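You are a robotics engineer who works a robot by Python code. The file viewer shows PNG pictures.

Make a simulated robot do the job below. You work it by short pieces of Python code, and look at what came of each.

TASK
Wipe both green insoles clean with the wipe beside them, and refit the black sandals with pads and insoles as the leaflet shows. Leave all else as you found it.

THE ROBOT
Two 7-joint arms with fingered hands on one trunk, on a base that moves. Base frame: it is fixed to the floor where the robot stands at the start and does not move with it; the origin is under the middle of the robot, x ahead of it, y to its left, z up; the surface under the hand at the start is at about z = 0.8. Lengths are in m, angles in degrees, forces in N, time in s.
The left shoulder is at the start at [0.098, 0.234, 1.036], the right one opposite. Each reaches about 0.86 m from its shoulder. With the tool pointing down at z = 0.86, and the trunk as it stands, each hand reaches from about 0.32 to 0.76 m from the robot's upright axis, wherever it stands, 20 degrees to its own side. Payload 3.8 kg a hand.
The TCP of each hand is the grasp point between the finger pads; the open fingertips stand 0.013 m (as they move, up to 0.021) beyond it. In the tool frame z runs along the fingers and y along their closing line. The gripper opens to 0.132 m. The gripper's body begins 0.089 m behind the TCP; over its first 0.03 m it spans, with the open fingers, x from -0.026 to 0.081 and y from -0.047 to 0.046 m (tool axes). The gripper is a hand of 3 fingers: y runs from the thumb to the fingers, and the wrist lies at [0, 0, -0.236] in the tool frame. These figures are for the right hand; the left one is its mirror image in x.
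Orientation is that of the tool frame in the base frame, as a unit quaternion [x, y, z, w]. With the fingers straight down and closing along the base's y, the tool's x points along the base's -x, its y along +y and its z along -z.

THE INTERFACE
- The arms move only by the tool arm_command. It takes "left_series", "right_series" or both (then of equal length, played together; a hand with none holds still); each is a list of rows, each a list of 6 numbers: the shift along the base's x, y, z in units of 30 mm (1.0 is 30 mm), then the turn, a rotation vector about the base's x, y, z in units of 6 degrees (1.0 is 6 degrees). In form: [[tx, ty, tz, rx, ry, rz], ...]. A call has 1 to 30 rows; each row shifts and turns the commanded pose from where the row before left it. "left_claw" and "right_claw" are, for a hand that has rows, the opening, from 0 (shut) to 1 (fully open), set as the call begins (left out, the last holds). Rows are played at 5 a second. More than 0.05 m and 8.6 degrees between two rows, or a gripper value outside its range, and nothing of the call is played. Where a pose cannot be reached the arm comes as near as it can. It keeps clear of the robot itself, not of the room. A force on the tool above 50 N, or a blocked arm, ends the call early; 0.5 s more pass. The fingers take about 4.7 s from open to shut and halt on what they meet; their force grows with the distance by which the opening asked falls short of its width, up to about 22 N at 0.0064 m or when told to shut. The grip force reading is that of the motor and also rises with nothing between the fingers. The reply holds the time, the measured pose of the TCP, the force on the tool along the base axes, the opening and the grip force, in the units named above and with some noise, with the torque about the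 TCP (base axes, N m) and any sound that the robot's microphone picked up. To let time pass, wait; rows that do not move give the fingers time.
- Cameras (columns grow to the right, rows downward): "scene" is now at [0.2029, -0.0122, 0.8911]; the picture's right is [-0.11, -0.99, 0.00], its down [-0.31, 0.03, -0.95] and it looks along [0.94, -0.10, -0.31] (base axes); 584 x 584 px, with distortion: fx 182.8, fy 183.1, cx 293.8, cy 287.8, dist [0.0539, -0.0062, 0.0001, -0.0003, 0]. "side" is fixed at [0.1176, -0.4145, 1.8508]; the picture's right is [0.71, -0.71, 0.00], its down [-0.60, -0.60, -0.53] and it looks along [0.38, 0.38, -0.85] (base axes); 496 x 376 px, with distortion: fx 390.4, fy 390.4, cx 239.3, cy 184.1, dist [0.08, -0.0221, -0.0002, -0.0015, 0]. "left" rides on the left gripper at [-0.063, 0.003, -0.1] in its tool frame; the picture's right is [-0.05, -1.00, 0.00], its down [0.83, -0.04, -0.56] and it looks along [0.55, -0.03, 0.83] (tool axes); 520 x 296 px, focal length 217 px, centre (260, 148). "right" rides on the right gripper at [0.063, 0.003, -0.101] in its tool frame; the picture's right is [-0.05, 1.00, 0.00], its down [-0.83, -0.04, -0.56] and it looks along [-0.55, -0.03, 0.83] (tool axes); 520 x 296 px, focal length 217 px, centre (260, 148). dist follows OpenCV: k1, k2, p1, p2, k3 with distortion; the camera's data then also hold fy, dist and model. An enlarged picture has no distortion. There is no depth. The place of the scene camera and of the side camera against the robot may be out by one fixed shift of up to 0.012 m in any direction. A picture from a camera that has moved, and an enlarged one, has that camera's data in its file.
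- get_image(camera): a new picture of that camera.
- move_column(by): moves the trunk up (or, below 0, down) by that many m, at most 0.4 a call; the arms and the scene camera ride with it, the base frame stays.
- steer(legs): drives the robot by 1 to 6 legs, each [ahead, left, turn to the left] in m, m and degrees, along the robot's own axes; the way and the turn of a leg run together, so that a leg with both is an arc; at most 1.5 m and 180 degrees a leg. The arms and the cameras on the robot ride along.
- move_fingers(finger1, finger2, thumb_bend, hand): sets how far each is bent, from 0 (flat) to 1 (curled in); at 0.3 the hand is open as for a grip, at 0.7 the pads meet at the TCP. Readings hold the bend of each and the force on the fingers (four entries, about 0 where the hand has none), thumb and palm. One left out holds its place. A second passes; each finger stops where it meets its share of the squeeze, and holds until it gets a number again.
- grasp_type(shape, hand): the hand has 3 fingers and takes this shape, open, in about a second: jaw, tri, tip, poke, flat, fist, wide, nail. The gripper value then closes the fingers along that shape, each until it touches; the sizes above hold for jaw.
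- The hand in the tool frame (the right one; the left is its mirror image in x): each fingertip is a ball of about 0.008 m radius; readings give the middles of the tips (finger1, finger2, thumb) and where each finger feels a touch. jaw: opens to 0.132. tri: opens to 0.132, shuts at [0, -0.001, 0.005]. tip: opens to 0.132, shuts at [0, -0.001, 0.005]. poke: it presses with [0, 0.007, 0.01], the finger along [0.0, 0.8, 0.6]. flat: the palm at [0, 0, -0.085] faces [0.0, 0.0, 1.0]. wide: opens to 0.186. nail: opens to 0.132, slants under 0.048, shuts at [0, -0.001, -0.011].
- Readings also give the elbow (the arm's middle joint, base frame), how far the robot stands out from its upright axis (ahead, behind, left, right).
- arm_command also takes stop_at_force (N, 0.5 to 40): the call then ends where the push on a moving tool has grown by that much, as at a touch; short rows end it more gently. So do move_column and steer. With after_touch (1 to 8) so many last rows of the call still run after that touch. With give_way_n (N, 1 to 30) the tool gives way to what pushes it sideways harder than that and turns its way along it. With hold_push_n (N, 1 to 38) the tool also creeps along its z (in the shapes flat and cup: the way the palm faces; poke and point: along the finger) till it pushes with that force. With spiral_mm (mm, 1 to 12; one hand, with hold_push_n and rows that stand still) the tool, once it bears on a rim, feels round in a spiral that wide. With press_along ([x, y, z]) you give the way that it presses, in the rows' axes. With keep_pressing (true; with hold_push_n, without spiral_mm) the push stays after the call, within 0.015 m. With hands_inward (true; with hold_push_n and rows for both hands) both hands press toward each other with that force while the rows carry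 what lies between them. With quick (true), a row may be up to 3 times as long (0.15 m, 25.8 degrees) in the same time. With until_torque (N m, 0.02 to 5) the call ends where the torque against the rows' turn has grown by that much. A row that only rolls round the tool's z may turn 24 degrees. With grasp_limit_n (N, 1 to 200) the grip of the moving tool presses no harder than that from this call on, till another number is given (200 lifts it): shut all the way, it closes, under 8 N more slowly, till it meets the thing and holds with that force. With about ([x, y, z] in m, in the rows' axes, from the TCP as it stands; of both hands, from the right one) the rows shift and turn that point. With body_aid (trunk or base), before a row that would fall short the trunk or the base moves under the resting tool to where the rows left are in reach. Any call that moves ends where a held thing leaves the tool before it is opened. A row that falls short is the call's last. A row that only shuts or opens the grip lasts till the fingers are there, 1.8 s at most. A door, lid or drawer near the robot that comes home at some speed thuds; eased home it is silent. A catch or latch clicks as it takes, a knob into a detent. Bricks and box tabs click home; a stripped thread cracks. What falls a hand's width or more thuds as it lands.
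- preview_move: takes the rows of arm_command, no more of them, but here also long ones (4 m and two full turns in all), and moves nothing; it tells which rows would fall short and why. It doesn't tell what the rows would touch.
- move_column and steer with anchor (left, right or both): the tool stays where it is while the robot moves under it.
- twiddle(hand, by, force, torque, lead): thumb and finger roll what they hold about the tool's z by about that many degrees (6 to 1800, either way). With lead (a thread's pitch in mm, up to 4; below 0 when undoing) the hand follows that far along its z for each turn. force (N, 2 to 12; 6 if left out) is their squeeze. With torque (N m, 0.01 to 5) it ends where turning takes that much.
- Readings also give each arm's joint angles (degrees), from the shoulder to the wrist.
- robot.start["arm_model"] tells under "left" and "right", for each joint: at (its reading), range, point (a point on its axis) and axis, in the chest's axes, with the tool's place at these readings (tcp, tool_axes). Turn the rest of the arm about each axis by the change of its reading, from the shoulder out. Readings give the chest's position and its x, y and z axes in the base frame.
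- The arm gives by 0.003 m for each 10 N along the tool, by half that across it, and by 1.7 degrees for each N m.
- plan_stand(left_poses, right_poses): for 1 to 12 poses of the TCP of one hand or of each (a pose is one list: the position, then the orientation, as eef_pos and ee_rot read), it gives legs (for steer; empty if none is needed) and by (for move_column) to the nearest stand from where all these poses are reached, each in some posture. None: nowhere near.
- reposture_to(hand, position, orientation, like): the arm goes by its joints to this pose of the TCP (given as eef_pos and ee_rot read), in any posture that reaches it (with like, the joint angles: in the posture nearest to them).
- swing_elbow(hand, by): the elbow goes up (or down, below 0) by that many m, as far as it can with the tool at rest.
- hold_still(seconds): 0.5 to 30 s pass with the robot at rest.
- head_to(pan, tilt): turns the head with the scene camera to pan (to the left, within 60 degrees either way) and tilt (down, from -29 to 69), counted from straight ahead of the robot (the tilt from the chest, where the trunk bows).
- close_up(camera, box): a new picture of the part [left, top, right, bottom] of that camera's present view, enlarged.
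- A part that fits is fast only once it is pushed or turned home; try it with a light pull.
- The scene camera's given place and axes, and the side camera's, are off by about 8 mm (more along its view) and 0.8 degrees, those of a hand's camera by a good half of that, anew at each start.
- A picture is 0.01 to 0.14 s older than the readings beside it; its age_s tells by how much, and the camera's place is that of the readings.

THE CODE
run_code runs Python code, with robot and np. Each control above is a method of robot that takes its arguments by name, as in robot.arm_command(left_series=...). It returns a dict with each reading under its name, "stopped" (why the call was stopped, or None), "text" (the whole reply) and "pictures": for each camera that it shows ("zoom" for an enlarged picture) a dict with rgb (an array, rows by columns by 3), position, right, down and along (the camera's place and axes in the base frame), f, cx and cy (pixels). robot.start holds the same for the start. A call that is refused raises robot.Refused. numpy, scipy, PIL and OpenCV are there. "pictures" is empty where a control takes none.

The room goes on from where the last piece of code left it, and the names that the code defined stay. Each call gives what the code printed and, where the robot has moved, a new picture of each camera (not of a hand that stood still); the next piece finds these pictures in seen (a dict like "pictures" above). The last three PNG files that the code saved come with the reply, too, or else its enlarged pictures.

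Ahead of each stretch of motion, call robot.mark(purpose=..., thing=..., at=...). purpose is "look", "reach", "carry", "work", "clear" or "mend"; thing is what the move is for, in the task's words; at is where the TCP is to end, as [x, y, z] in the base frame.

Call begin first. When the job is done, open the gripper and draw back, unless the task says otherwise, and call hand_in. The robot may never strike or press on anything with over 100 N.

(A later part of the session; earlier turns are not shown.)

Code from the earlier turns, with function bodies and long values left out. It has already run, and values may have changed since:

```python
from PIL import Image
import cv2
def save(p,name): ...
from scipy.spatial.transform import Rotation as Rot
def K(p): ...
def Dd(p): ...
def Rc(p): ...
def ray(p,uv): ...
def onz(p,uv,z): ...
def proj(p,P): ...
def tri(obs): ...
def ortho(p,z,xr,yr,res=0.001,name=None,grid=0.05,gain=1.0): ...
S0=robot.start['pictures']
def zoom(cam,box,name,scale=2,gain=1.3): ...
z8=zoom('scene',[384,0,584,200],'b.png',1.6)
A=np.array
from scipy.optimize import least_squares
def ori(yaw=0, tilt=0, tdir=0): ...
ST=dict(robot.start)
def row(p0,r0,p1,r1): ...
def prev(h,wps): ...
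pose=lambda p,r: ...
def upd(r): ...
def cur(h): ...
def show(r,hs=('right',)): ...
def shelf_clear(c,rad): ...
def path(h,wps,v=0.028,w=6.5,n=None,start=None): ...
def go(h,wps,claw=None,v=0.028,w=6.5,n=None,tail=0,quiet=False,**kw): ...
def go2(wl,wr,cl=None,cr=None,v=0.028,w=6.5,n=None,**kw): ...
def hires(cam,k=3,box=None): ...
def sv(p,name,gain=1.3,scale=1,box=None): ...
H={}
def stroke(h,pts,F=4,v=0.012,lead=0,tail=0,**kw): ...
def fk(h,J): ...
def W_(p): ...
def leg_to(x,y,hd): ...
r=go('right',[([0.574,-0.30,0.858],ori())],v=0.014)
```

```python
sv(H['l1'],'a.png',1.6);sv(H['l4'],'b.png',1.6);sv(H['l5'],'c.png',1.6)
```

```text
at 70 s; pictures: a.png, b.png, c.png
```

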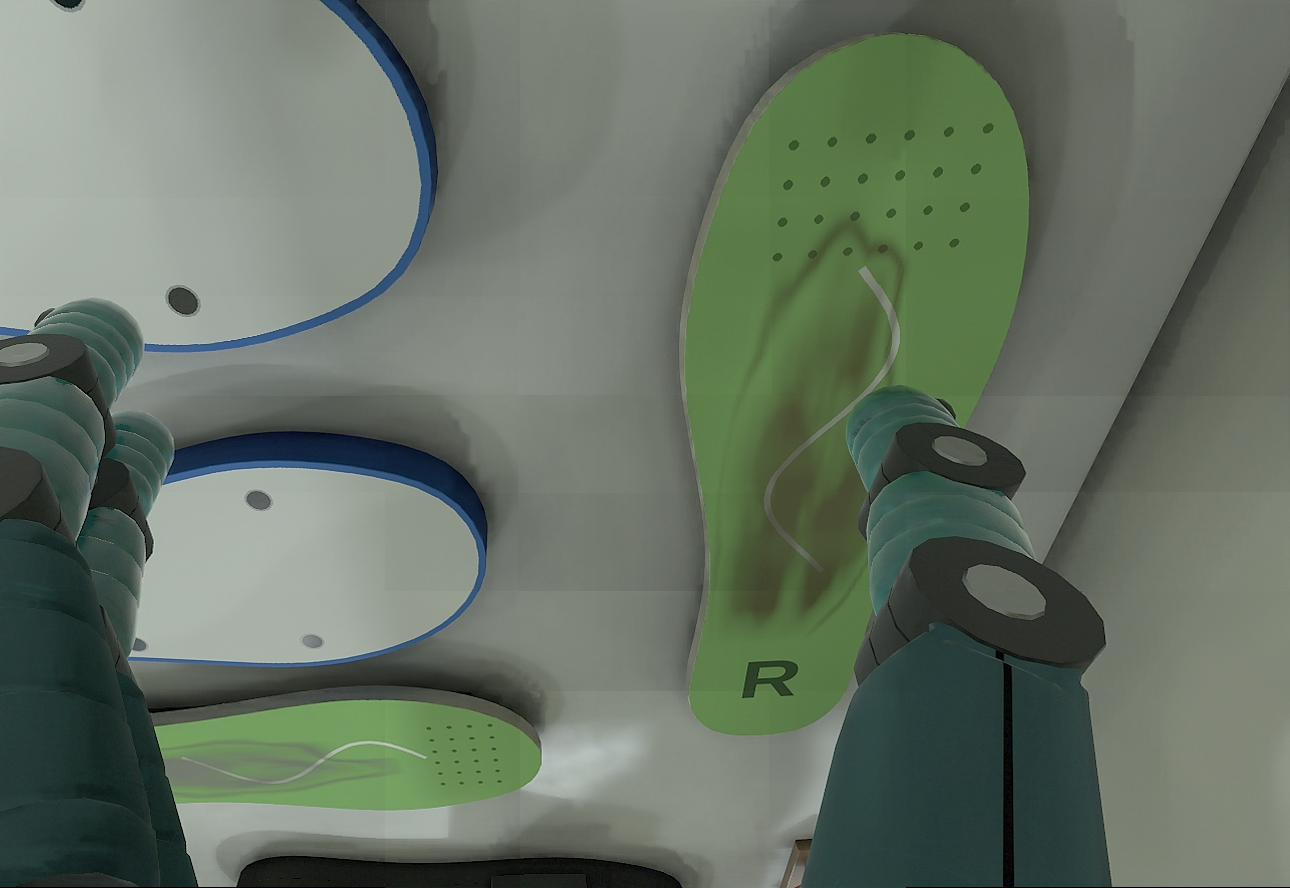

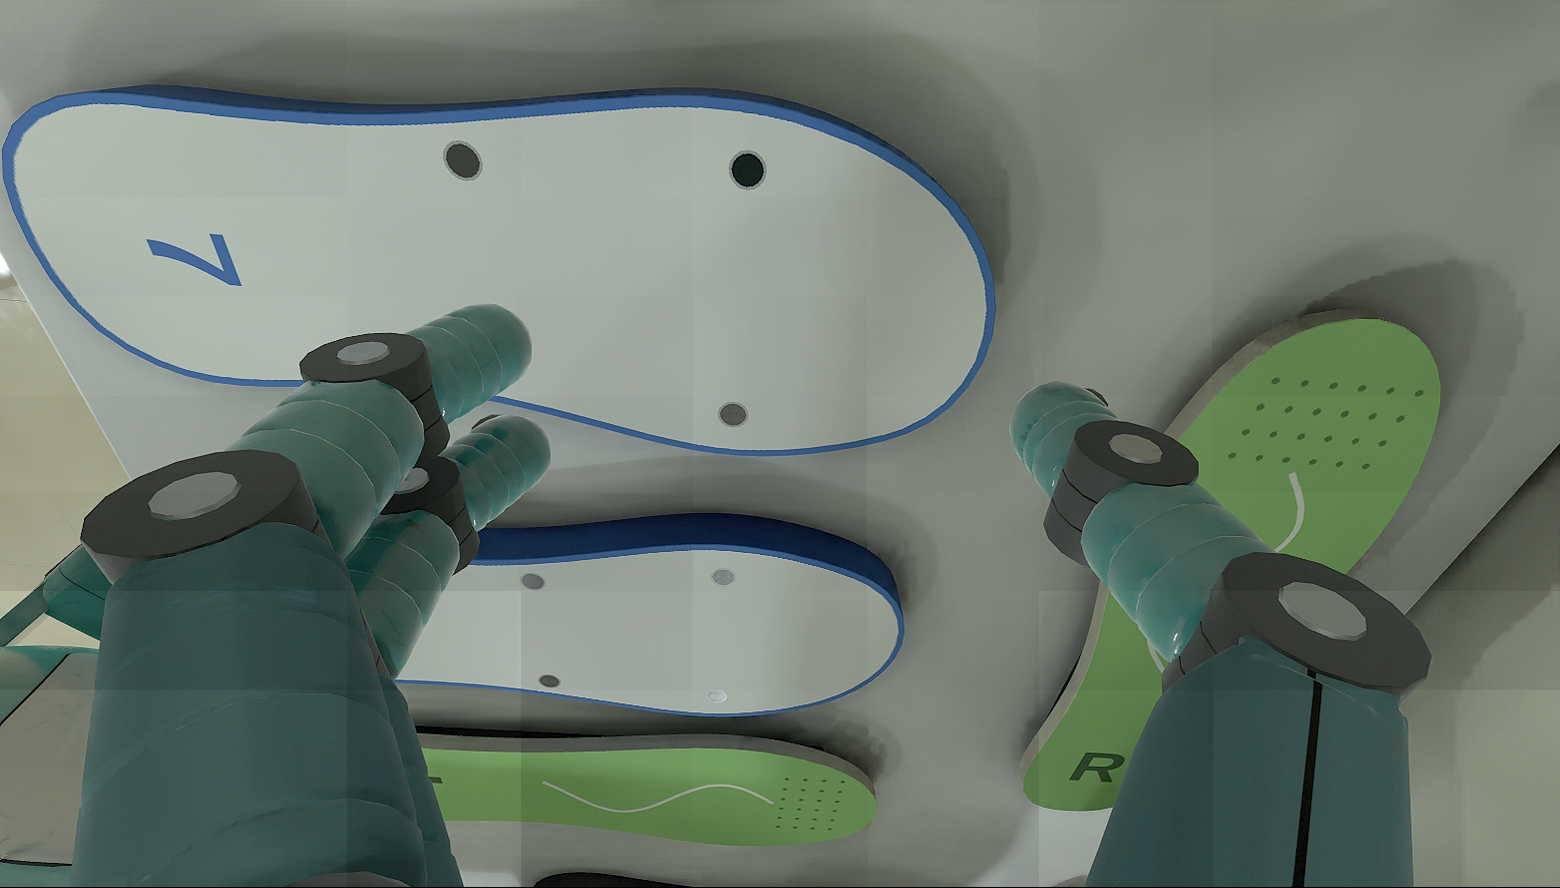

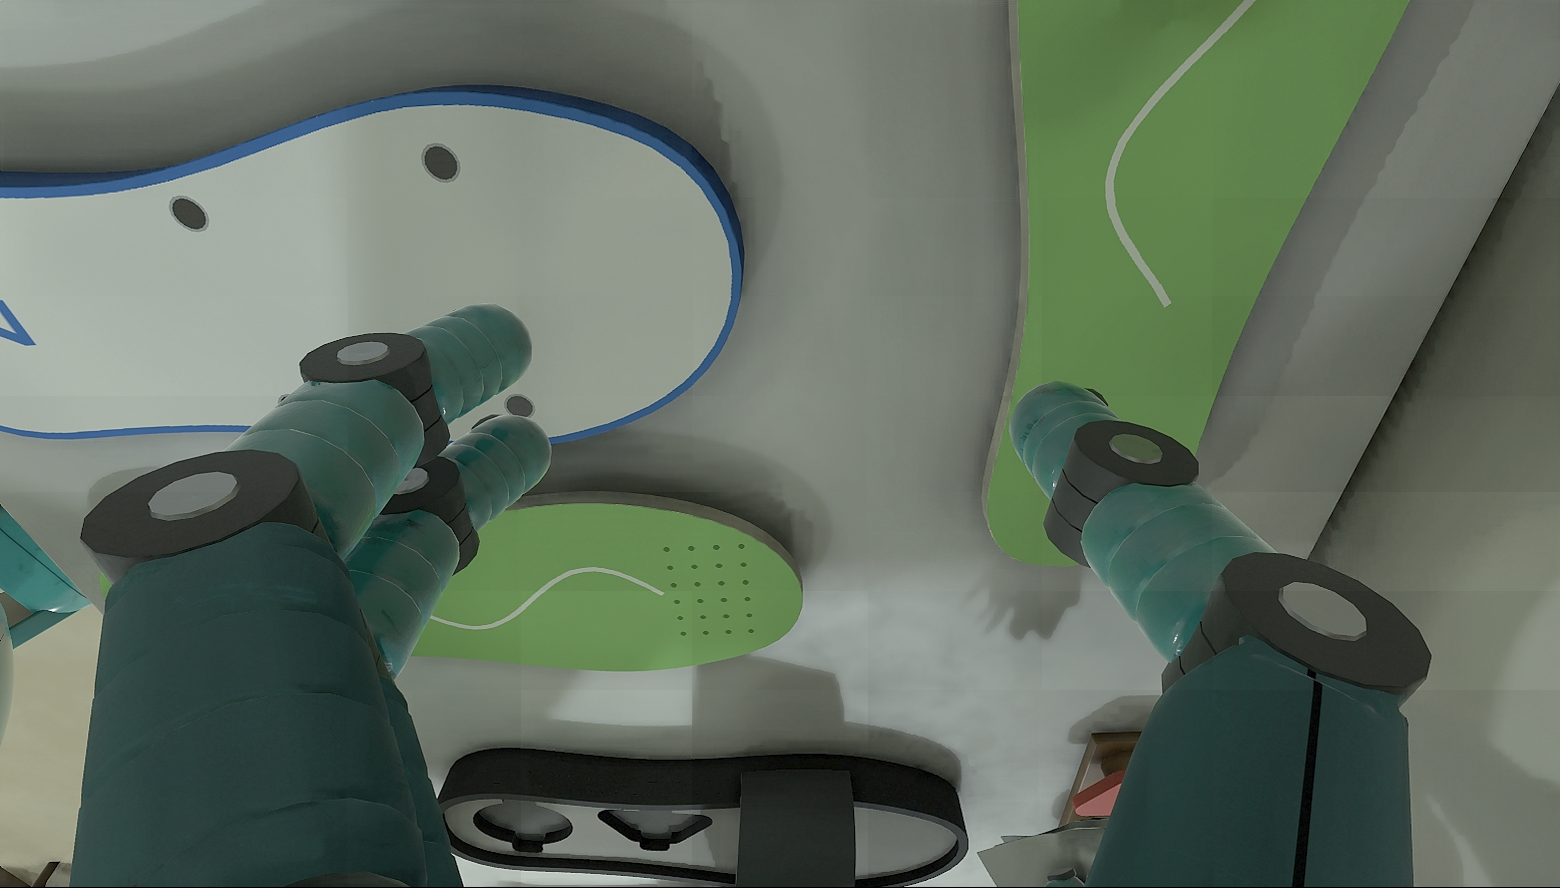

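```python
c2=lambda u,v:(u/2+130-0.25,v/2+40-0.25)
OBS={
'l0':dict(Afr=(190,121),Arl=(61,281)),
'l1':dict(Bfr=(183,301),Afl=(258,500),Afr=(312,641)),
'l4':dict(Brl=(463,161),Bfl=(747,170),Bfr=(733,414),Arl=(533,581),Afl=(722,577),Arr=(549,681),Afr=(717,696),Lrl=(787,779),Lfl=(842,781),Lrr=(778,827),Lfr=(829,829),Lh=(543,783),Rtn=(1276,381),Rtf=(1419,393),Rhn=(1231,456),Rhf=(1366,466)),
'l5':dict(Arl=(189,214),Afl=(441,162),Afr=(519,406),Lrl=(666,549),Lfl=(741,546),Lrr=(683,633),Lfr=(751,631),Rh=(1167,304)),
'r5':dict(Afr=(466,635),Lh=(885,385)),
'r6':dict(Afl=(578,727),Arl=(709,803),Bfr=(479,769),Bfl=(402,802),Brr=(574,840),Brl=(505,859),Lfr=(898,371),Lrr=(966,443),Lh=(1078,723)),
'r7':dict(Afr=(776,456),Arr=(995,488),Afl=(880,566),Lfr=(731,160),Lrr=(859,168),Lfl=(652,303),Lrl=(755,313),Rhf=(221,557),Rhn=(304,568)),
'r8':dict(Lfr=(1354,144),Lrr=(1504,75),Lfl=(1357,274),Lrl=(1482,226),Kl=(562,144)),
'r3':dict(Kr=(75,339),Kl=(867,303),b1=(147,421)),
'r0':dict(Kr=(344,611),b1=(370,651),b2=(604,664),w1=(186,494),w2=(318,492),y1=(134,589)),
'r1':dict(w1=(326,113),w2=(701,112),y1=(212,418)),
'r9':dict(y1=(197,374)),
's0':dict(Bfl=(201,153),Brl=(133,193),Bfr=(241,204),Brr=(165,236),Afl=(283,255),Arl=(216,302),Arr=(252,349),b1=(933,552),b2=(797,410),y1=(1052,740)),
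's2':dict(Lrl=c2(550,597),Lfl=c2(606,563),Lfr=c2(668,638),Lrr=c2(612,672),Lh=c2(321,767),Rtn=c2(502,123),Rtf=c2(586,78),Rhf=c2(619,114),Rhn=c2(535,160),Rh=c2(745,288),Afr=c2(394,540)),
}
def corr(p,c):
    q=dict(p);Rm=Rc(p);q['position']=A(p['position'])+c[:3]@Rm
    Rn=Rot.from_rotvec(c[3:6]).as_matrix().T@Rm;q['right'],q['down'],q['along']=Rn;return q
def bundle(OBS,verbose=True):
    views=list(OBS);names=sorted({n for v in OBS.values() for n in v});names=[n for n in names if sum(n in OBS[v] for v in views)>1]
    cams=['left','right','side']
    X0=A([tri([(H[v],OBS[v][n]) for v in views if n in OBS[v]])[0] for n in names])
    def un(x): return {c:x[6*i:6*i+6] for i,c in enumerate(cams)},x[18:18+6*len(views)].reshape(-1,6),x[18+6*len(views):].reshape(-1,3)
    def res(x,rep=False):
        C,Vw,X=un(x);o=[]
        for i,v in enumerate(views):
            ns=[n for n in OBS[v] if n in names]
            e=proj(corr(H[v],C[H[v]['cam']]+Vw[i]),X[[names.index(n) for n in ns]])-A([OBS[v][n] for n in ns])
            if rep: print(v,np.abs(e).max().round(1),(Vw[i]*1000).round(1))
            o+=[e.ravel()/1.0,Vw[i]/(A([3e-4]*3+[1.5e-3]*3) if v[0]!='s' else 1e-5)]
        for c in cams:o.append(C[c]/(A([.004]*3+[.007]*3)*(2.5 if c=='side' else 1)))
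        return np.concatenate(o)
    s=least_squares(res,np.r_[np.zeros(18+6*len(views)),X0.ravel()],x_scale=1e-3,loss='soft_l1',f_scale=2)
    C,Vw,X=un(s.x)
    if verbose:
        res(s.x,True);sd=np.sqrt(np.diag(np.linalg.inv(s.jac.T@s.jac)))
        for i,c in enumerate(cams):print(c,(C[c]*1000).round(1),(sd[6*i:6*i+6]*1000).round(1))
    return C,dict(zip(names,X))
CAL,PT=bundle(OBS)
for n in PT:print(n,PT[n])
C_=lambda v:corr(H[v],CAL[H[v]['cam']])
for v in('r1','l4'):
    p,q=H[v]['tcp'];print(proj(C_(v),p+q.apply(H[v]['tips'])))
```

```text
l0 0.3 [-0.   0.1 -0.  -0.4 -0.4 -0.5]
l1 0.7 [-0.2 -0.1 -0.1  0.6 -1.4  0.3]
l4 1.4 [ 0.2  0.1  0.2 -0.1  1.2 -0.3]
l5 1.0 [ 0.1 -0.1 -0.   0.   0.6  0.5]
r5 0.5 [-0.1 -0.2  0.2  0.9 -0.8 -0.4]
r6 1.0 [-0.1  0.2 -0.  -2.8  0.7 -0.2]
r7 193.2 [ 0.1 -0.1 -0.4  0.8  0.7  0.7]
r8 0.5 [ 0.  -0.   0.1  0.2 -0.3  0.1]
r3 0.6 [-0.   0.4  0.  -1.9 -0.  -0.6]
r0 2.6 [-0.1 -0.1 -0.   1.2 -0.7 -0.2]
r1 0.6 [ 0.2 -0.2  0.1  0.6  0.6  0.4]
r9 0.1 [-0.   0.  -0.  -0.1 -0.1 -0.1]
s0 1.2 [-0.  0. -0. -0. -0. -0.]
s2 0.7 [ 0. -0.  0.  0.  0.  0.]
left [ 0.5  0.5 -2.8  5.4 -0.5  1.9] [0.9 1.4 1.3 3.2 3.  2.2]
right [ 0.2 -3.2  1.6 -4.7  1.2 -6.9] [0.6 1.1 1.4 2.4 2.3 2.1]
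side [ 3.4  3.5  3.2 -5.3 -5.2 -0.5] [5.2 4.9 2.8 4.  4.2 2. ]
Afl [0.4661 0.3038 0.8197]
Afr [0.4575 0.2365 0.8191]
Arl [0.3989 0.3044 0.8196]
Arr [0.392  0.2491 0.8189]
Bfl [0.4839 0.4372 0.82  ]
Bfr [0.4751 0.3699 0.8196]
Brl [0.4172 0.4419 0.8199]
Brr [0.4098 0.3872 0.8196]
Kl [0.6489 0.0029 0.8035]
Kr [ 0.6124 -0.254   0.8065]
Lfl [0.5099 0.1692 0.8184]
Lfr [0.5039 0.1259 0.8185]
Lh [0.3709 0.175  0.8189]
Lrl [0.4841 0.1728 0.8186]
Lrr [0.478  0.1295 0.8186]
Rh [0.6438 0.2328 0.8175]
Rhf [0.6712 0.3425 0.8184]
Rhn [0.6281 0.3478 0.818 ]
Rtf [0.6748 0.3684 0.8185]
Rtn [0.6314 0.3743 0.8188]
b1 [ 0.6289 -0.2391  0.8257]
b2 [ 0.6514 -0.0902  0.8226]
w1 [ 0.5195 -0.3413  0.8019]
w2 [ 0.5227 -0.2656  0.8002]
y1 [ 0.5854 -0.3818  0.8095]
[[668.3129 346.0173]
 [654.3087 461.4015]
 [359.7042 420.5855]]
[[ 496.4347  347.1023]
 [ 517.7233  455.333 ]
 [1063.8249  425.696 ]]
at 70 s; pictures: none, as the robot has not moved
```

```python
OBS['r7']['Arl']=OBS['r7'].pop('Afl')
CAL,PT=bundle(OBS)
def ball_outline(p,c,r=0.008,n=60):
    d=c-p['position'];L=np.linalg.norm(d);d=d/L;a=np.cross(d,[0.3,0.5,0.1]);a/=np.linalg.norm(a);b=np.cross(d,a);t=np.linspace(0,2*np.pi,n)
    return proj(p,c+(r*L/np.sqrt(L*L-r*r))*(np.outer(np.cos(t),a)+np.outer(np.sin(t),b)))
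def draw(im,uv,col=(255,255,0),closed=True): cv2.polylines(im,[np.round(uv*16).astype(np.int32)],closed,col,1,cv2.LINE_AA,4)
ims=[]
for v,nm,bx in(('r1','a.png',(280,280,780,560)),('l4','b.png',(400,260,1160,540)),('r9','c.png',(280,280,780,560))):
    p,q=H[v]['tcp'];im=H[v]['rgb'].copy()
    for c in p+q.apply(H[v]['tips']): draw(im,ball_outline(C_(v),c))
    sv(im,nm,1.5,2,bx)
```

```text
l0 0.5 [-0.1  0.1 -0.  -0.2 -0.3 -0.5]
l1 0.6 [-0.2 -0.2 -0.1  0.6 -1.3  0.4]
l4 1.0 [ 0.2  0.1  0.2  0.1  1.2 -0.5]
l5 0.6 [ 0.1  0.  -0.  -0.3  0.3  0.6]
r5 0.5 [-0.1 -0.2  0.2  1.  -0.5 -0.4]
r6 0.7 [-0.   0.3  0.  -1.4  0.5  0.6]
r7 0.8 [ 0.  -0.1 -0.4 -0.3  1.   0.4]
r8 0.5 [-0.  -0.   0.1  0.1 -0.5 -0.1]
r3 0.6 [-0.   0.4  0.  -1.7  0.  -0.9]
r0 2.9 [-0.1 -0.1 -0.   1.5 -1.3 -0.3]
r1 0.6 [ 0.2 -0.2  0.1  0.5  0.8  0.5]
r9 0.0 [ 0.   0.   0.  -0.1  0.1 -0. ]
s0 1.4 [-0.  0. -0. -0. -0. -0.]
s2 0.6 [ 0. -0.  0.  0.  0.  0.]
left [ 0.7  0.2 -2.8  3.1 -1.4  2.2] [0.9 1.4 1.3 3.1 3.  2.2]
right [-0.2 -3.2  1.6 -5.8  4.1 -5.7] [0.6 1.1 1.4 2.4 2.2 2.1]
side [ 2.5  4.1  4.  -4.7 -4.7 -1.1] [5.1 4.9 2.8 4.  4.1 2. ]
at 70 s; pictures: a.png, b.png, c.png
```

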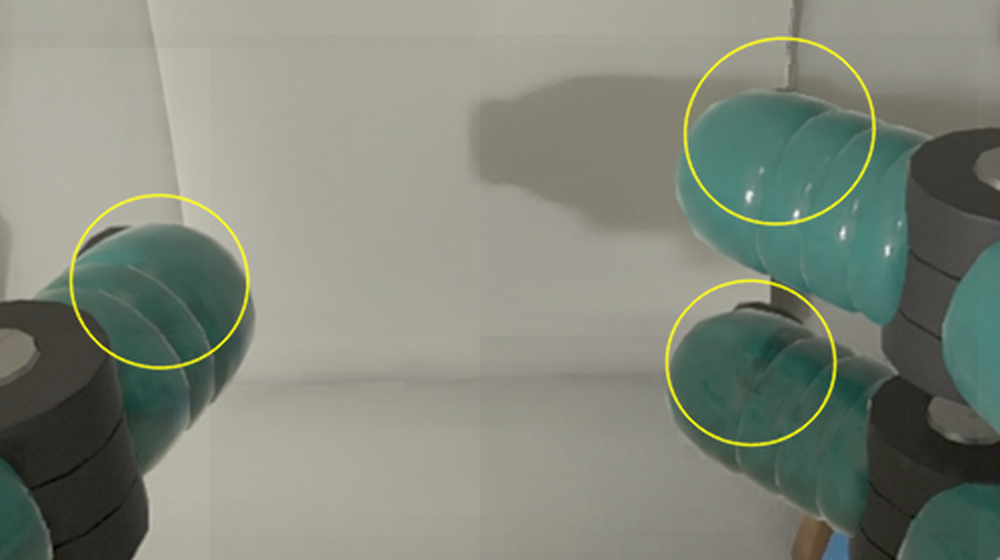

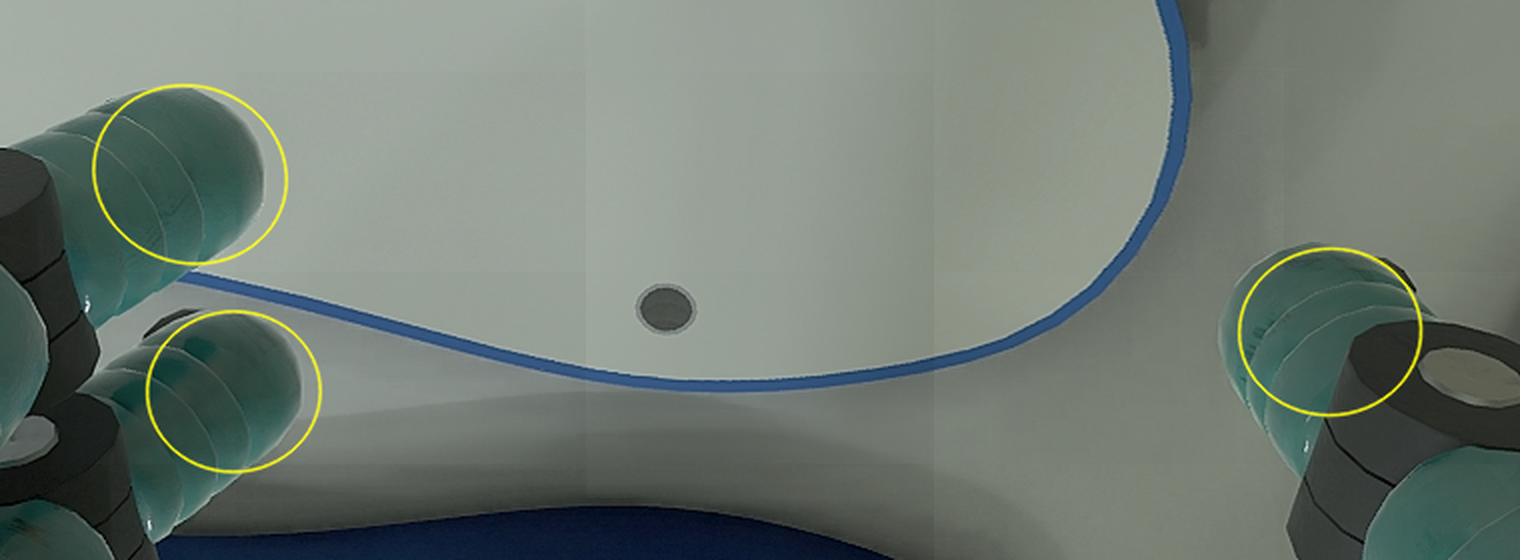

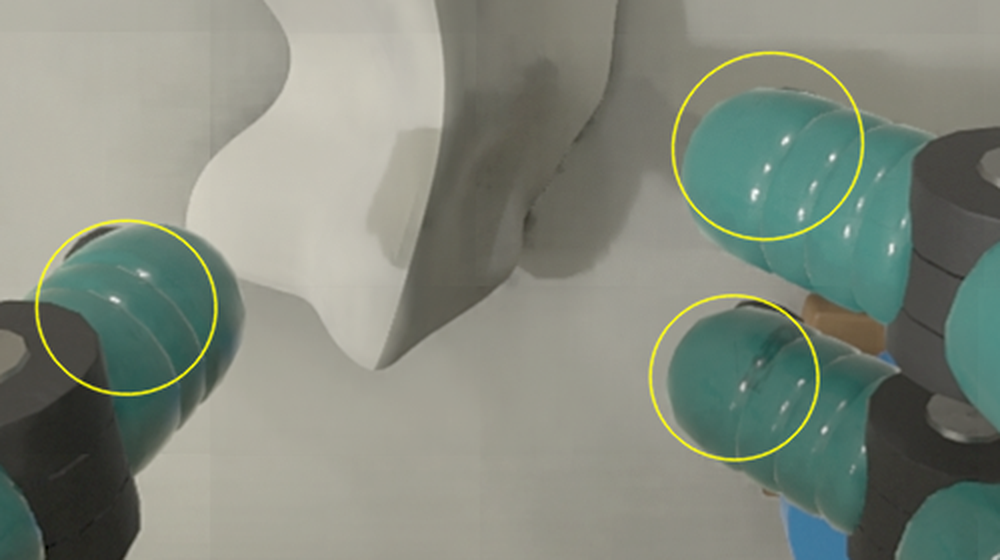

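```python
TN={}
for h in('left','right'):
    p=A(robot.start[h+'_eef_pos']);q=Rot.from_quat(robot.start[h+'_ee_rot']);c=S0[h]
    TN[h]=(q.inv().apply(c['position']-p),q.inv().apply(Rc(c)));print(h,TN[h])
for v in H:
    if 'tcp' in H[v]:
        p,q=H[v]['tcp'];h=H[v]['cam'];print(v,(q.inv().apply(H[v]['position']-p)*1000).round(1),(Rot.from_matrix(q.inv().apply(Rc(H[v])).T@TN[h][1]).as_rotvec()*1000).round(1))
for i in range(3):
    c=robot.get_image(camera='right')['pictures']['right'];print(c['position'],c['along'])
```

```text
left (array([-0.0609,  0.0028, -0.1002]), array([[-0.0507, -0.9987, -0.0004],
       [ 0.8313, -0.0419, -0.5544],
       [ 0.5537, -0.0284,  0.8322]]))
right (array([ 0.0616,  0.0035, -0.1009]), array([[-0.0514,  0.9987,  0.0015],
       [-0.8295, -0.0419, -0.5569],
       [-0.5562, -0.0298,  0.8305]]))
r0 [  61.6    3.5 -100.9] [-0. -0. -0.]
l0 [ -60.9    2.8 -100.2] [ 0. -0. -0.]
r1 [  60.9    2.3 -101.5] [-0.9  1.4 -0.1]
l1 [ -61.9    4.  -100.2] [-1.5  2.5 -0.5]
r2 [  63.3    2.5 -100.7] [-1.3  1.3  2.1]
r3 [  62.4    3.3 -100.5] [-1.8  3.2  3.2]
r4 [  60.7    1.4 -100.6] [-3.1  2.6  1. ]
r5 [  62.8    1.9 -103.6] [-3.5  1.3 -0.9]
l2 [ -62.3    3.6 -100.6] [-0.1  1.3 -1.7]
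r6 [  62.9    3.  -102.5] [0.9 2.6 2. ]
l3 [-63.    4.8 -99.7] [-0.8  3.8 -1.8]
r7 [  61.4    3.2 -101.4] [-1.8  3.9  0.2]
l4 [-62.9   4.6 -99.8] [0.5 2.4 0.9]
r8 [  62.8    3.9 -101.9] [-2.9  0.7  0.4]
l5 [ -62.8    6.1 -100. ] [ 1.6  1.2 -3.3]
r9 [  61.9    3.8 -100. ] [-2.4  1.8 -1.3]
[ 0.5134 -0.299   0.959 ] [ 0.5562 -0.0288 -0.8306]
[ 0.5134 -0.299   0.959 ] [ 0.5562 -0.0288 -0.8306]
[ 0.5134 -0.299   0.959 ] [ 0.5562 -0.0288 -0.8306]
at 70 s; pictures: none, as the robot has not moved
```

```python
for h,t in(('left',[-0.0627,0.0033,-0.1001]),('right',[0.0626,0.003,-0.1011])):
    Ms=[H[v]['tcp'][1].inv().apply(Rc(H[v])) for v in H if H[v]['cam']==h]
    TN[h]=(A(t),Rot.from_matrix(A(Ms)).mean().as_matrix())
def tcp_of(c,h):
    q=Rot.from_matrix(Rc(c).T@TN[h][1]);return A(c['position'])-q.apply(TN[h][0]),q
def cur(h): return tcp_of(robot.get_image(camera=h)['pictures'][h],h)
for v in H:
    if 'tcp' in H[v]: H[v]['tcp']=tcp_of(H[v],H[v]['cam'])
TIPO={'r1':(A([[0.012,0.0277,0.005],[-0.012,0.0275,0.005],[0,-0.0285,0.004]]),A([[665.5,371],[655.5,476],[363,435]])),
      'l4':(A([[-0.012,0.053,0.005],[0.012,0.053,0.005],[0,-0.0537,0.004]]),A([[483.5,348.5],[507,456],[1055,423]]))}
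def bundle(OBS,verbose=True):
    views=list(OBS);names=sorted({n for v in OBS.values() for n in v});names=[n for n in names if sum(n in OBS[v] for v in views)>1]
    cams=['left','right','side']
    X0=A([tri([(H[v],OBS[v][n]) for v in views if n in OBS[v]])[0] for n in names])
    def un(x): return {c:x[6*i:6*i+6] for i,c in enumerate(cams)},x[18:18+6*len(views)].reshape(-1,6),x[18+6*len(views):].reshape(-1,3)
    def res(x,rep=False):
        C,Vw,X=un(x);o=[]
        for i,v in enumerate(views):
            ns=[n for n in OBS[v] if n in names]
            e=proj(corr(H[v],C[H[v]['cam']]+Vw[i]),X[[names.index(n) for n in ns]])-A([OBS[v][n] for n in ns])
            if rep: print(v,np.abs(e).max().round(1),(Vw[i]*1000).round(1))
            o+=[e.ravel()/1.0,Vw[i]/(A([2e-4]*3+[0.7e-3]*3) if v[0]!='s' else 1e-5)]
        for v,(T,uv) in TIPO.items():
            p,q=H[v]['tcp'];e=proj(corr(H[v],C[H[v]['cam']]),p+q.apply(T))-uv;o.append(e.ravel()/3)
            if rep:print('tips',v,e.round(1).tolist())
        for c in cams:o.append(C[c]/(A([.004]*3+[.007]*3)*(2.5 if c=='side' else 1)))
        return np.concatenate(o)
    s=least_squares(res,np.r_[np.zeros(18+6*len(views)),X0.ravel()],x_scale=1e-3,loss='soft_l1',f_scale=2)
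    C,Vw,X=un(s.x)
    if verbose:
        res(s.x,True);sd=np.sqrt(np.diag(np.linalg.inv(s.jac.T@s.jac)))
        for i,c in enumerate(cams):print(c,(C[c]*1000).round(1),(sd[6*i:6*i+6]*1000).round(1))
    return C,dict(zip(names,X))
CAL,PT=bundle(OBS)
print({n:PT[n].round(4).tolist() for n in PT})
ortho(C_('r0'),0.8255,(0.58,0.72),(-0.28,0.03),0.00025,'a.png',grid=0.02,gain=1.3)
ortho(C_('r3'),0.8255,(0.58,0.72),(-0.28,0.03),0.00025,'b.png',grid=0.02,gain=1.3)
ortho(C_('s0'),0.8255,(0.58,0.72),(-0.28,0.03),0.00025,'c.png',grid=0.02,gain=1.3)
```

```text
l0 0.7 [-0.1  0.1 -0.  -0.1 -0.3 -0.3]
l1 0.8 [-0.2 -0.2 -0.1  0.3 -0.6  0.2]
l4 1.2 [ 0.3  0.1  0.1 -0.   0.8 -0.3]
l5 0.6 [ 0.1 -0.   0.1 -0.1  0.2  0.2]
r5 0.8 [-0.1 -0.1  0.1  0.3 -0.3 -0.1]
r6 0.9 [ 0.1  0.4 -0.  -0.7  0.5  0.2]
r7 0.8 [ 0.2 -0.1 -0.3 -0.1  0.8  0.1]
r8 0.5 [-0.1 -0.   0.2 -0.  -0.5 -0. ]
r3 0.9 [-0.   0.4  0.  -0.8 -0.1 -0.2]
r0 3.5 [-0.1 -0.2 -0.   0.9 -0.5 -0.1]
r1 0.7 [ 0.2 -0.1  0.   0.1  0.4  0.2]
r9 0.2 [-0.   0.  -0.  -0.1 -0.1 -0. ]
s0 1.3 [-0.  0. -0. -0. -0. -0.]
s2 0.6 [ 0. -0.  0.  0.  0.  0.]
tips r1 [[1.3, -8.3], [-0.8, -2.8], [-5.4, 0.7]]
tips l4 [[-1.0, -3.2], [0.1, -0.3], [-0.4, 6.5]]
left [ 1.1 -0.2 -2.   4.6 -1.9  2.5] [0.5 0.5 0.5 2.1 2.  1.5]
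right [-0.4 -4.5  2.3 -7.   4.3 -5.1] [0.3 0.4 0.5 1.7 1.6 1.5]
side [ 2.7  7.1  6.  -2.8 -4.8 -0.5] [4.9 4.4 2.3 3.7 4.  1.7]
{'Afl': [0.4665, 0.3036, 0.8183], 'Afr': [0.4576, 0.2363, 0.8183], 'Arl': [0.3991, 0.3043, 0.8185], 'Arr': [0.3918, 0.249, 0.8184], 'Bfl': [0.4843, 0.4372, 0.8187], 'Bfr': [0.4754, 0.3697, 0.8183], 'Brl': [0.4175, 0.442, 0.8187], 'Brr': [0.4101, 0.3871, 0.8185], 'Kl': [0.6485, 0.0028, 0.8032], 'Kr': [0.6118, -0.2533, 0.8056], 'Lfl': [0.5101, 0.1691, 0.8176], 'Lfr': [0.5042, 0.1257, 0.8176], 'Lh': [0.3708, 0.1748, 0.8181], 'Lrl': [0.4842, 0.1727, 0.8178], 'Lrr': [0.4782, 0.1293, 0.8177], 'Rh': [0.6438, 0.2327, 0.8169], 'Rhf': [0.6711, 0.3426, 0.8178], 'Rhn': [0.628, 0.348, 0.8175], 'Rtf': [0.6748, 0.3684, 0.8177], 'Rtn': [0.6315, 0.3743, 0.8181], 'b1': [0.6281, -0.2386, 0.8251], 'b2': [0.6499, -0.0905, 0.8238], 'w1': [0.5192, -0.3413, 0.8012], 'w2': [0.5225, -0.2657, 0.7992], 'y1': [0.5843, -0.381, 0.8098]}
at 70 s; pictures: a.png, b.png, c.png
```

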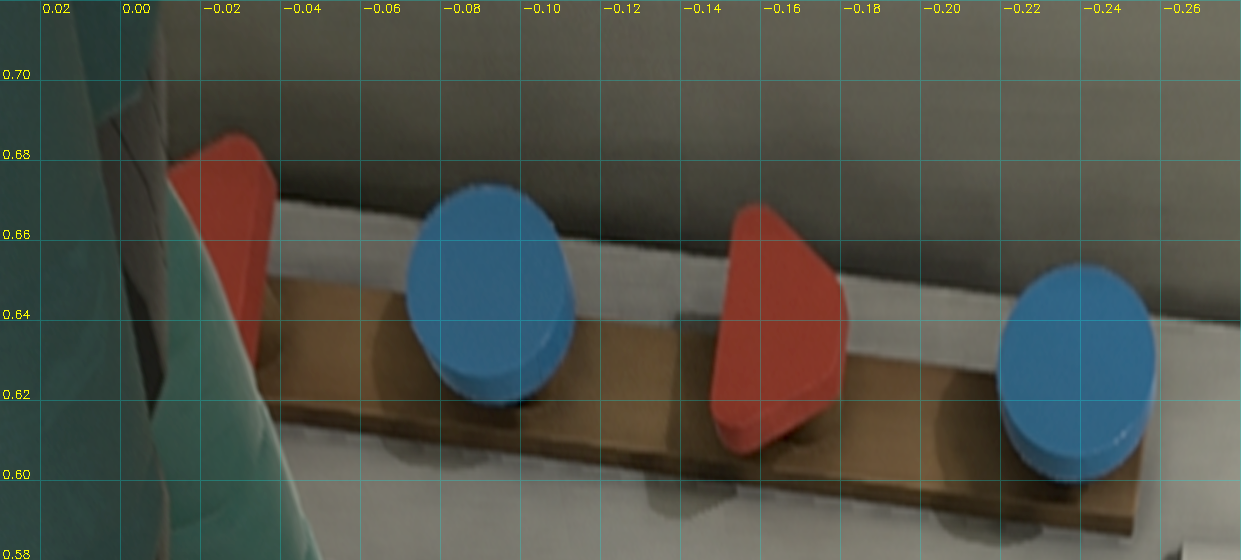

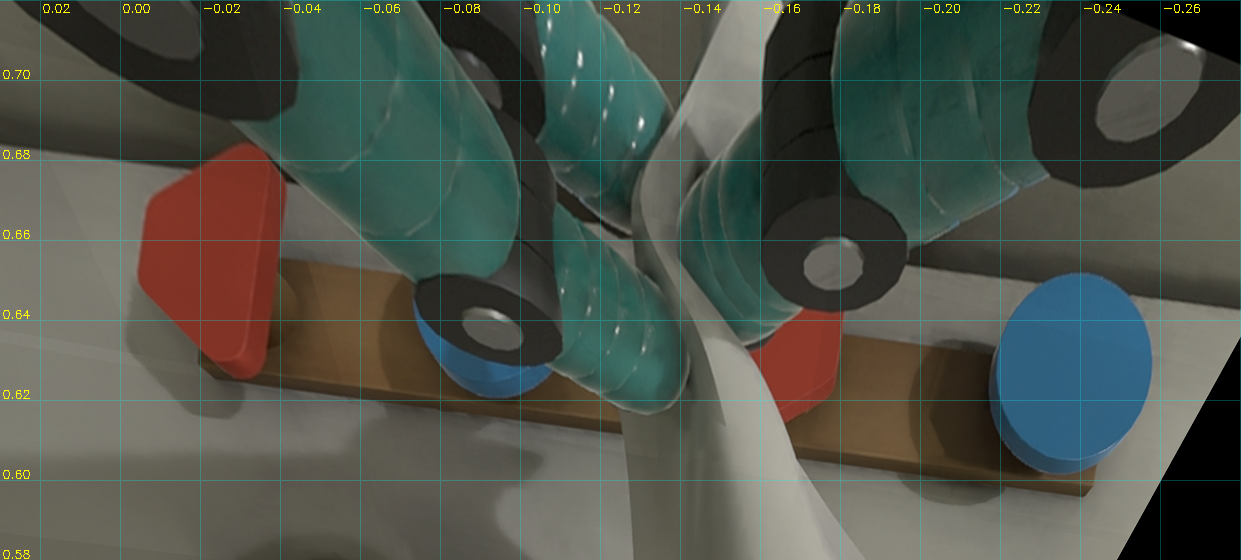

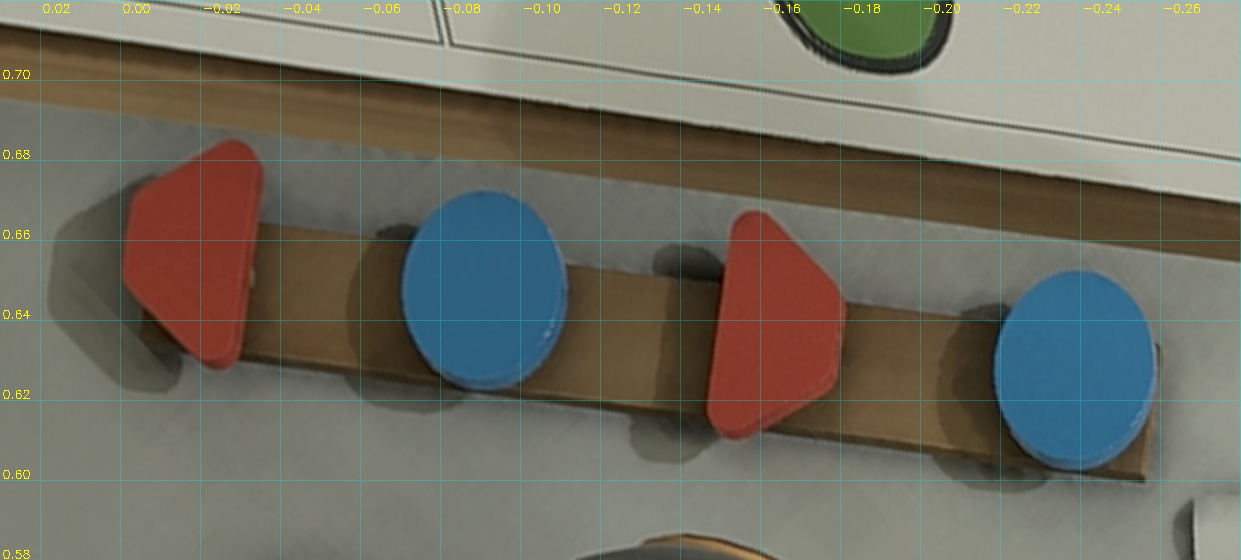

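```python
def multi(items,xr,yr,res,name,gain=1.7,grid=0.01):
    ims=[]
    for p,z in items:
        ortho(p,z,xr,yr,res,'/tmp/_t.jpg.png' if False else '/tmp/_t.bmp',grid=grid,gain=gain);ims.append(A(Image.open('/tmp/_t.bmp')))
    Image.fromarray(np.hstack(ims)).save(name)
multi([(C_('r0'),0.818),(C_('l0'),0.818),(C_('s1'),0.818)],(0.30,0.48),(-0.06,0.06),0.00025,'a.png',grid=0.02)
multi([(C_('r0'),0.818),(C_('l0'),0.818),(C_('s1'),0.818)],(0.23,0.41),(-0.27,-0.15),0.00025,'b.png',grid=0.02)
```

```text
at 70 s; pictures: a.png, b.png
```

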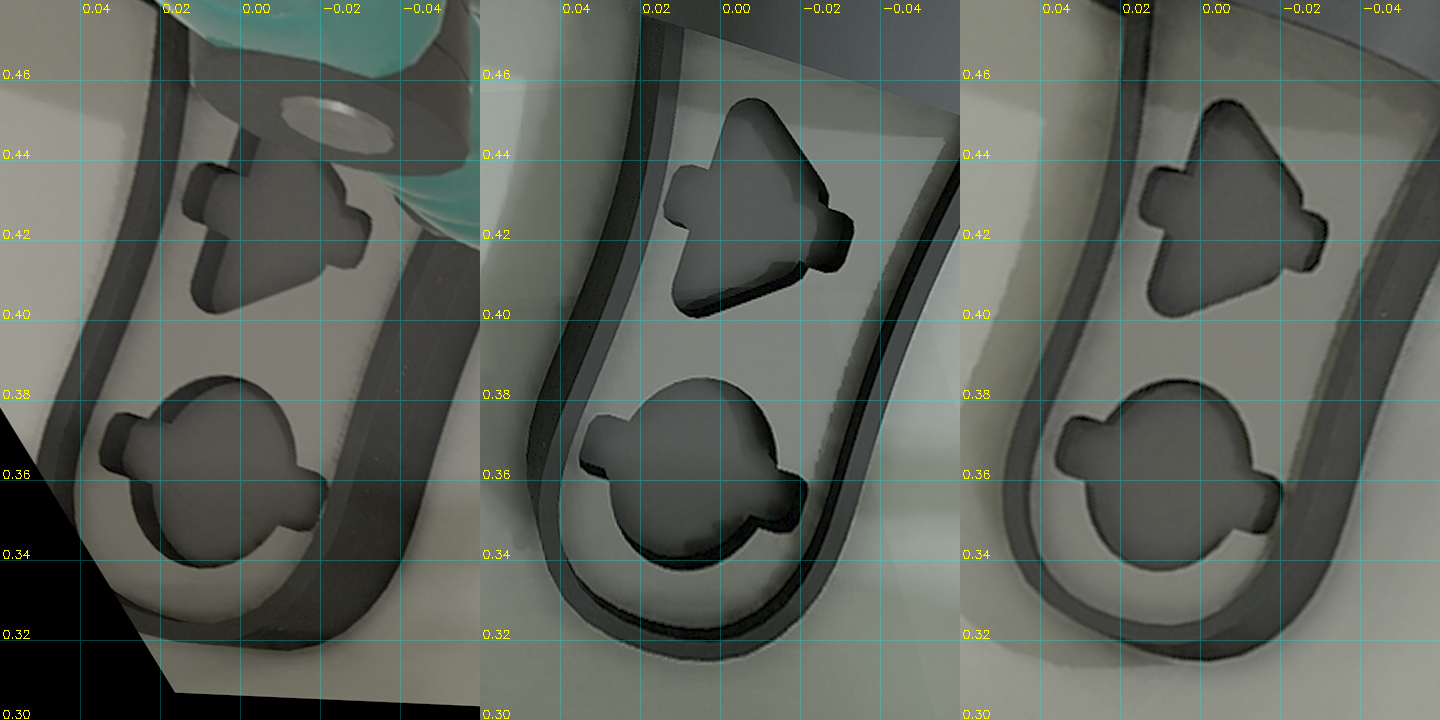

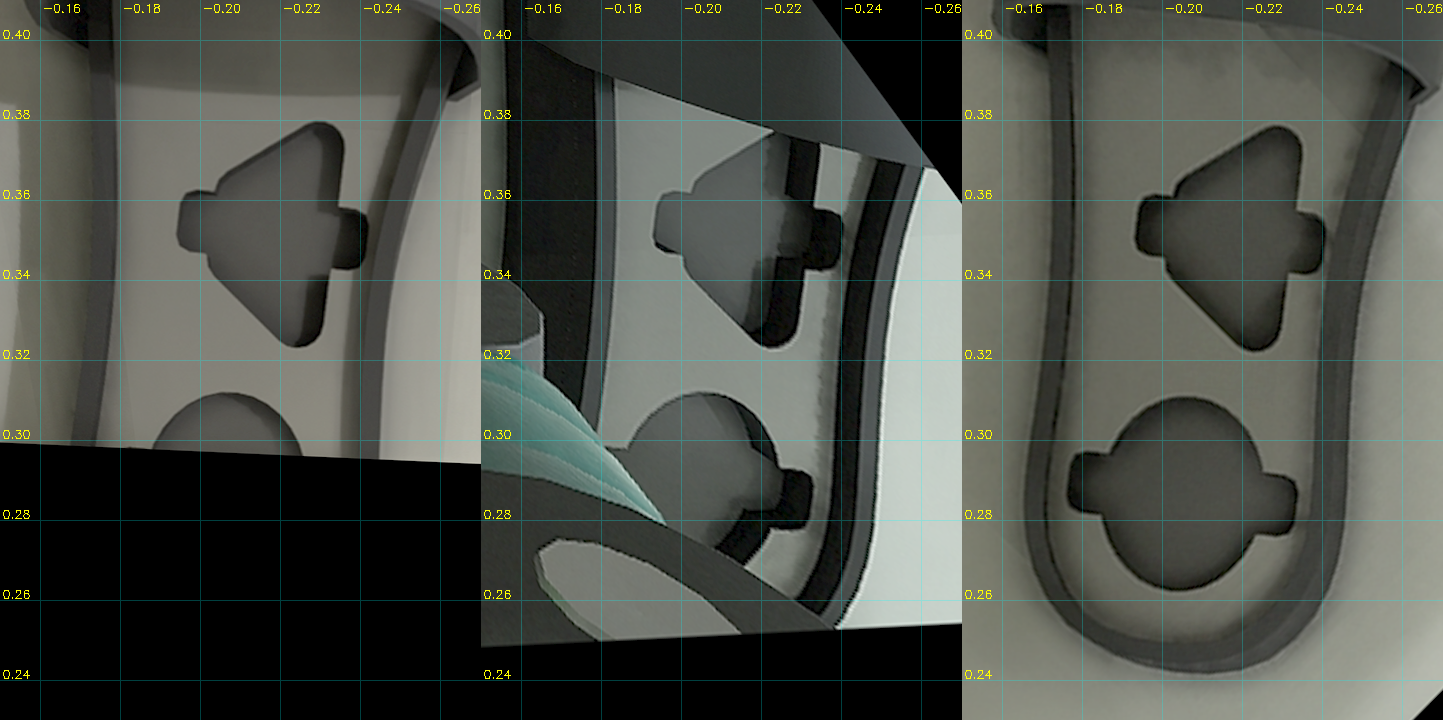

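```python
zl=zoom('scene',[200,100,340,250],'a.png',1.6);zw=zoom('scene',[330,330,520,520],'b.png',1.6,1.8)
H['s3']=hires('side',5,(340,180,460,310));sv(H['s3'],'c.png',1.4,1.5)
print(cur('left'),cur('right'))
```

```text
(array([0.5393, 0.255 , 0.8844]), Rotation.from_matrix(array([[-0.2349, -0.972 ,  0.0003],
                            [-0.972 ,  0.2349,  0.0019],
                            [-0.0019,  0.0001, -1.    ]]))) (array([ 0.5762, -0.302 ,  0.858 ]), Rotation.from_matrix(array([[-1.    ,  0.0041,  0.0021],
                            [ 0.0041,  1.    ,  0.0028],
                            [-0.002 ,  0.0028, -1.    ]])))
at 70 s; pictures: a.png, b.png, c.png
```

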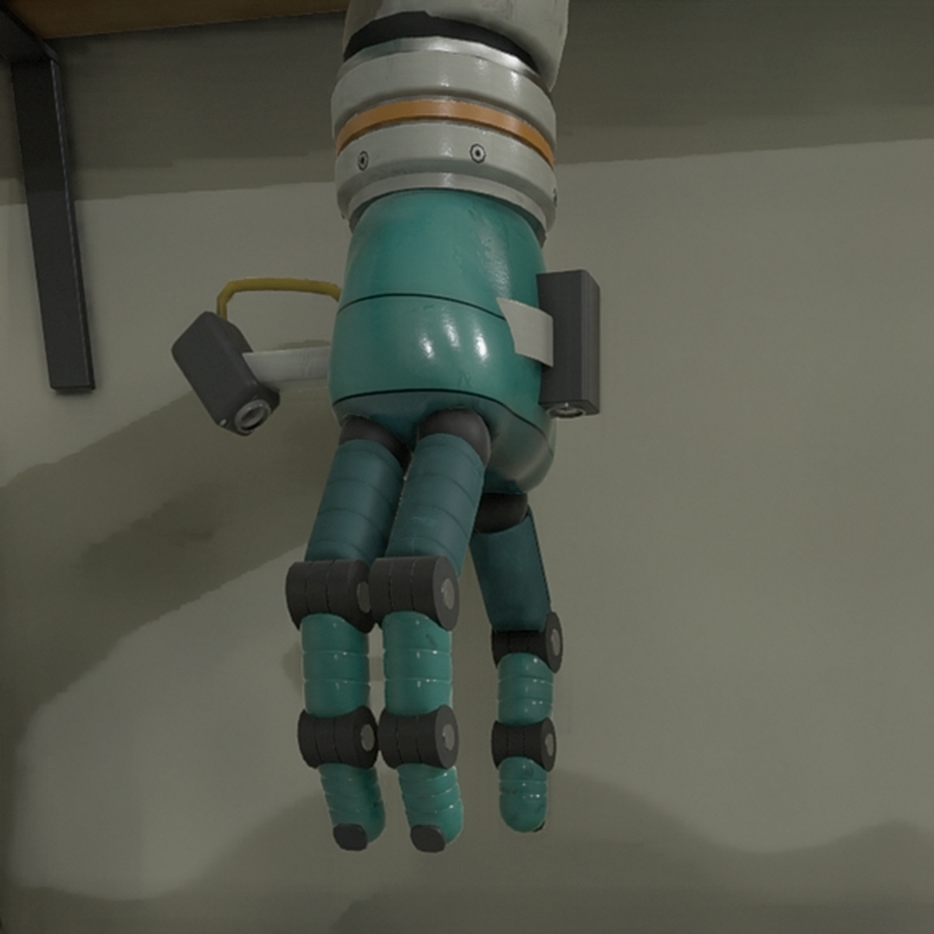

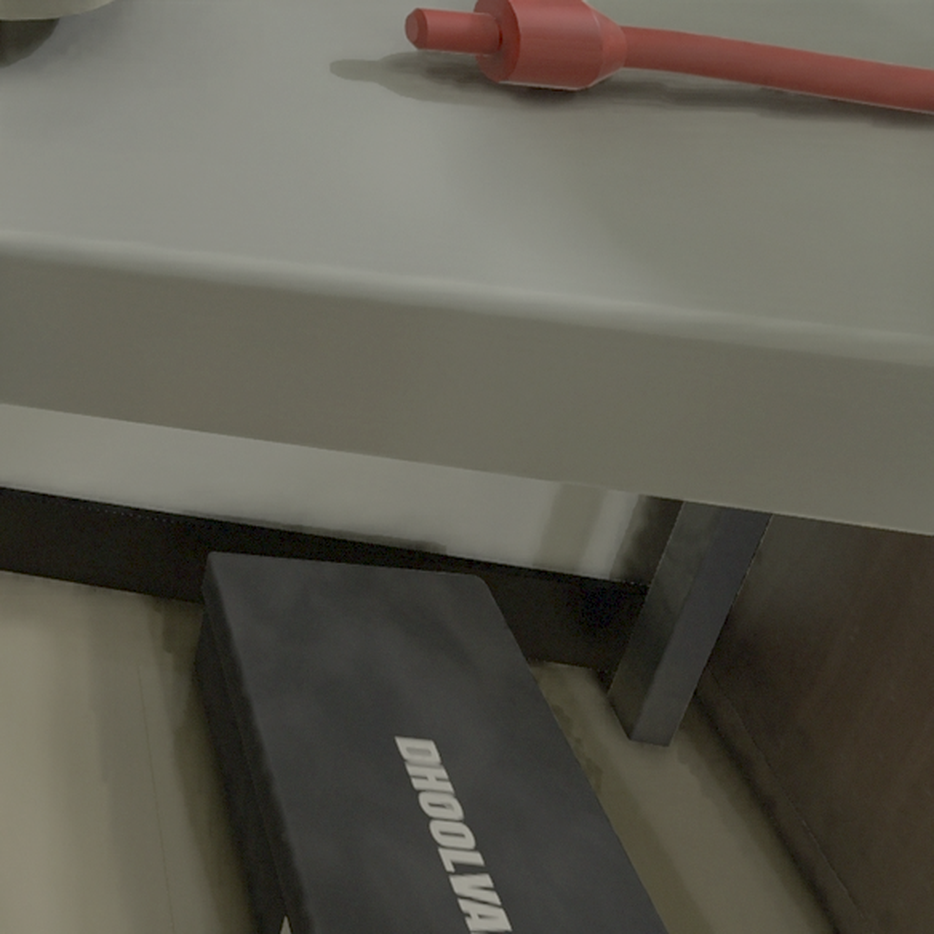

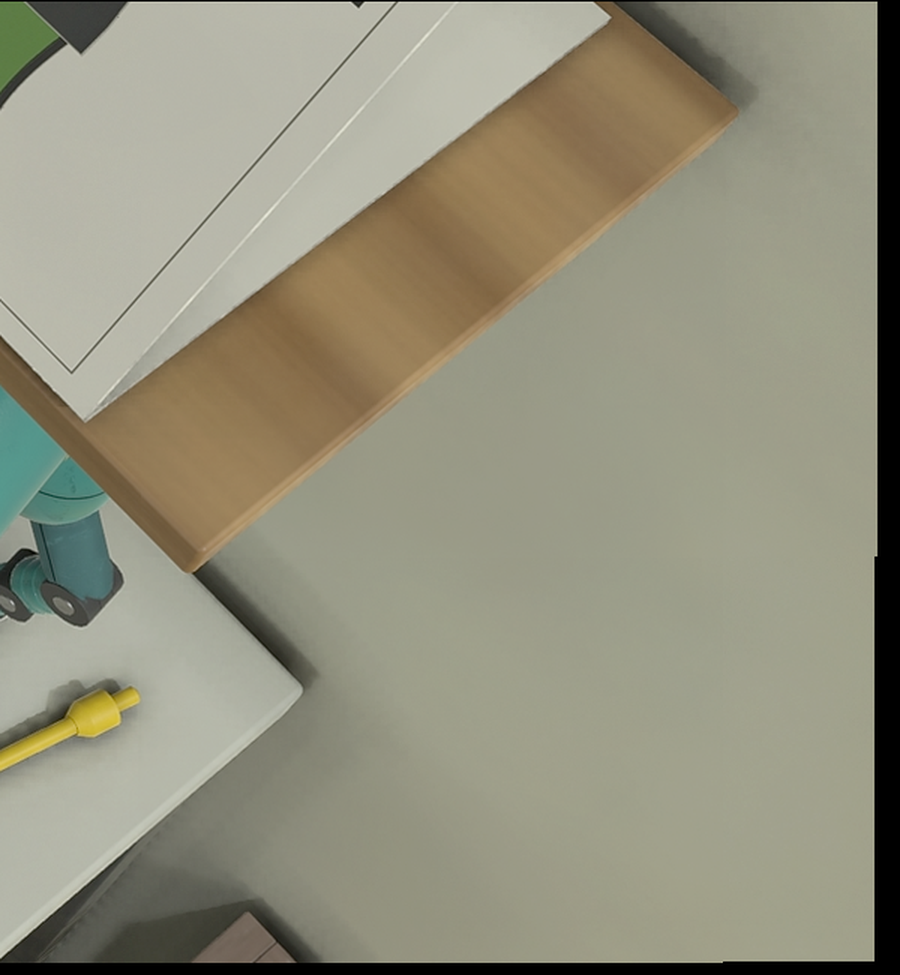

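```python
p,q=cur('left')
for uv in([600,400],[585,410],[252,412],[556,170],[332,110],[447,140]):
    d=q.inv().apply(ray(zl,A([uv])/1.6)[0]);o=q.inv().apply(zl['position']-p);print(uv,o-d*o[1]/d[1], o+d*(0.025-o[1])/d[1])
print('skirting',onz(zw,A([[0,572],[190,600],[590,668],[632,742],[668,746],[608,692]])/1.6,0))
print('table edge',onz(C_('r3'),[[0,489],[1290,368]],0.8),onz(C_('r9'),[[350,563],[650,579]],0.8))
print('bracket',tri([(z8,A([290,640])/1.6),(seen['scene'],[566,139])]))
```

```text
[600, 400] [ 0.0499  0.     -0.1066] [ 0.0571  0.025  -0.0998]
[585, 410] [ 0.0455  0.     -0.1044] [ 0.053   0.025  -0.0978]
[252, 412] [-0.0595  0.     -0.1107] [-0.045   0.025  -0.1037]
[556, 170] [ 0.0378  0.     -0.161 ] [ 0.0458  0.025  -0.1506]
[332, 110] [-0.0271  0.     -0.1814] [-0.0148  0.025  -0.1696]
[447, 140] [ 0.0067  0.     -0.171 ] [ 0.0168  0.025  -0.1599]
skirting [[ 0.7107  0.053   0.    ]
 [ 0.6936 -0.1026  0.    ]
 [ 0.654  -0.4014  0.    ]
 [ 0.6074 -0.3984  0.    ]
 [ 0.6057 -0.4232  0.    ]
 [ 0.6383 -0.4038  0.    ]]
table edge [[ 0.6662 -0.3037  0.8   ]
 [ 0.7463  0.3025  0.8   ]] [[ 0.6606 -0.3587  0.8   ]
 [ 0.6733 -0.2597  0.8   ]]
bracket (array([ 0.669 , -0.3881,  1.0608]), [0.0011417274947525017, 0.0011417274947525217])
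at 70 s; pictures: none, as the robot has not moved
```

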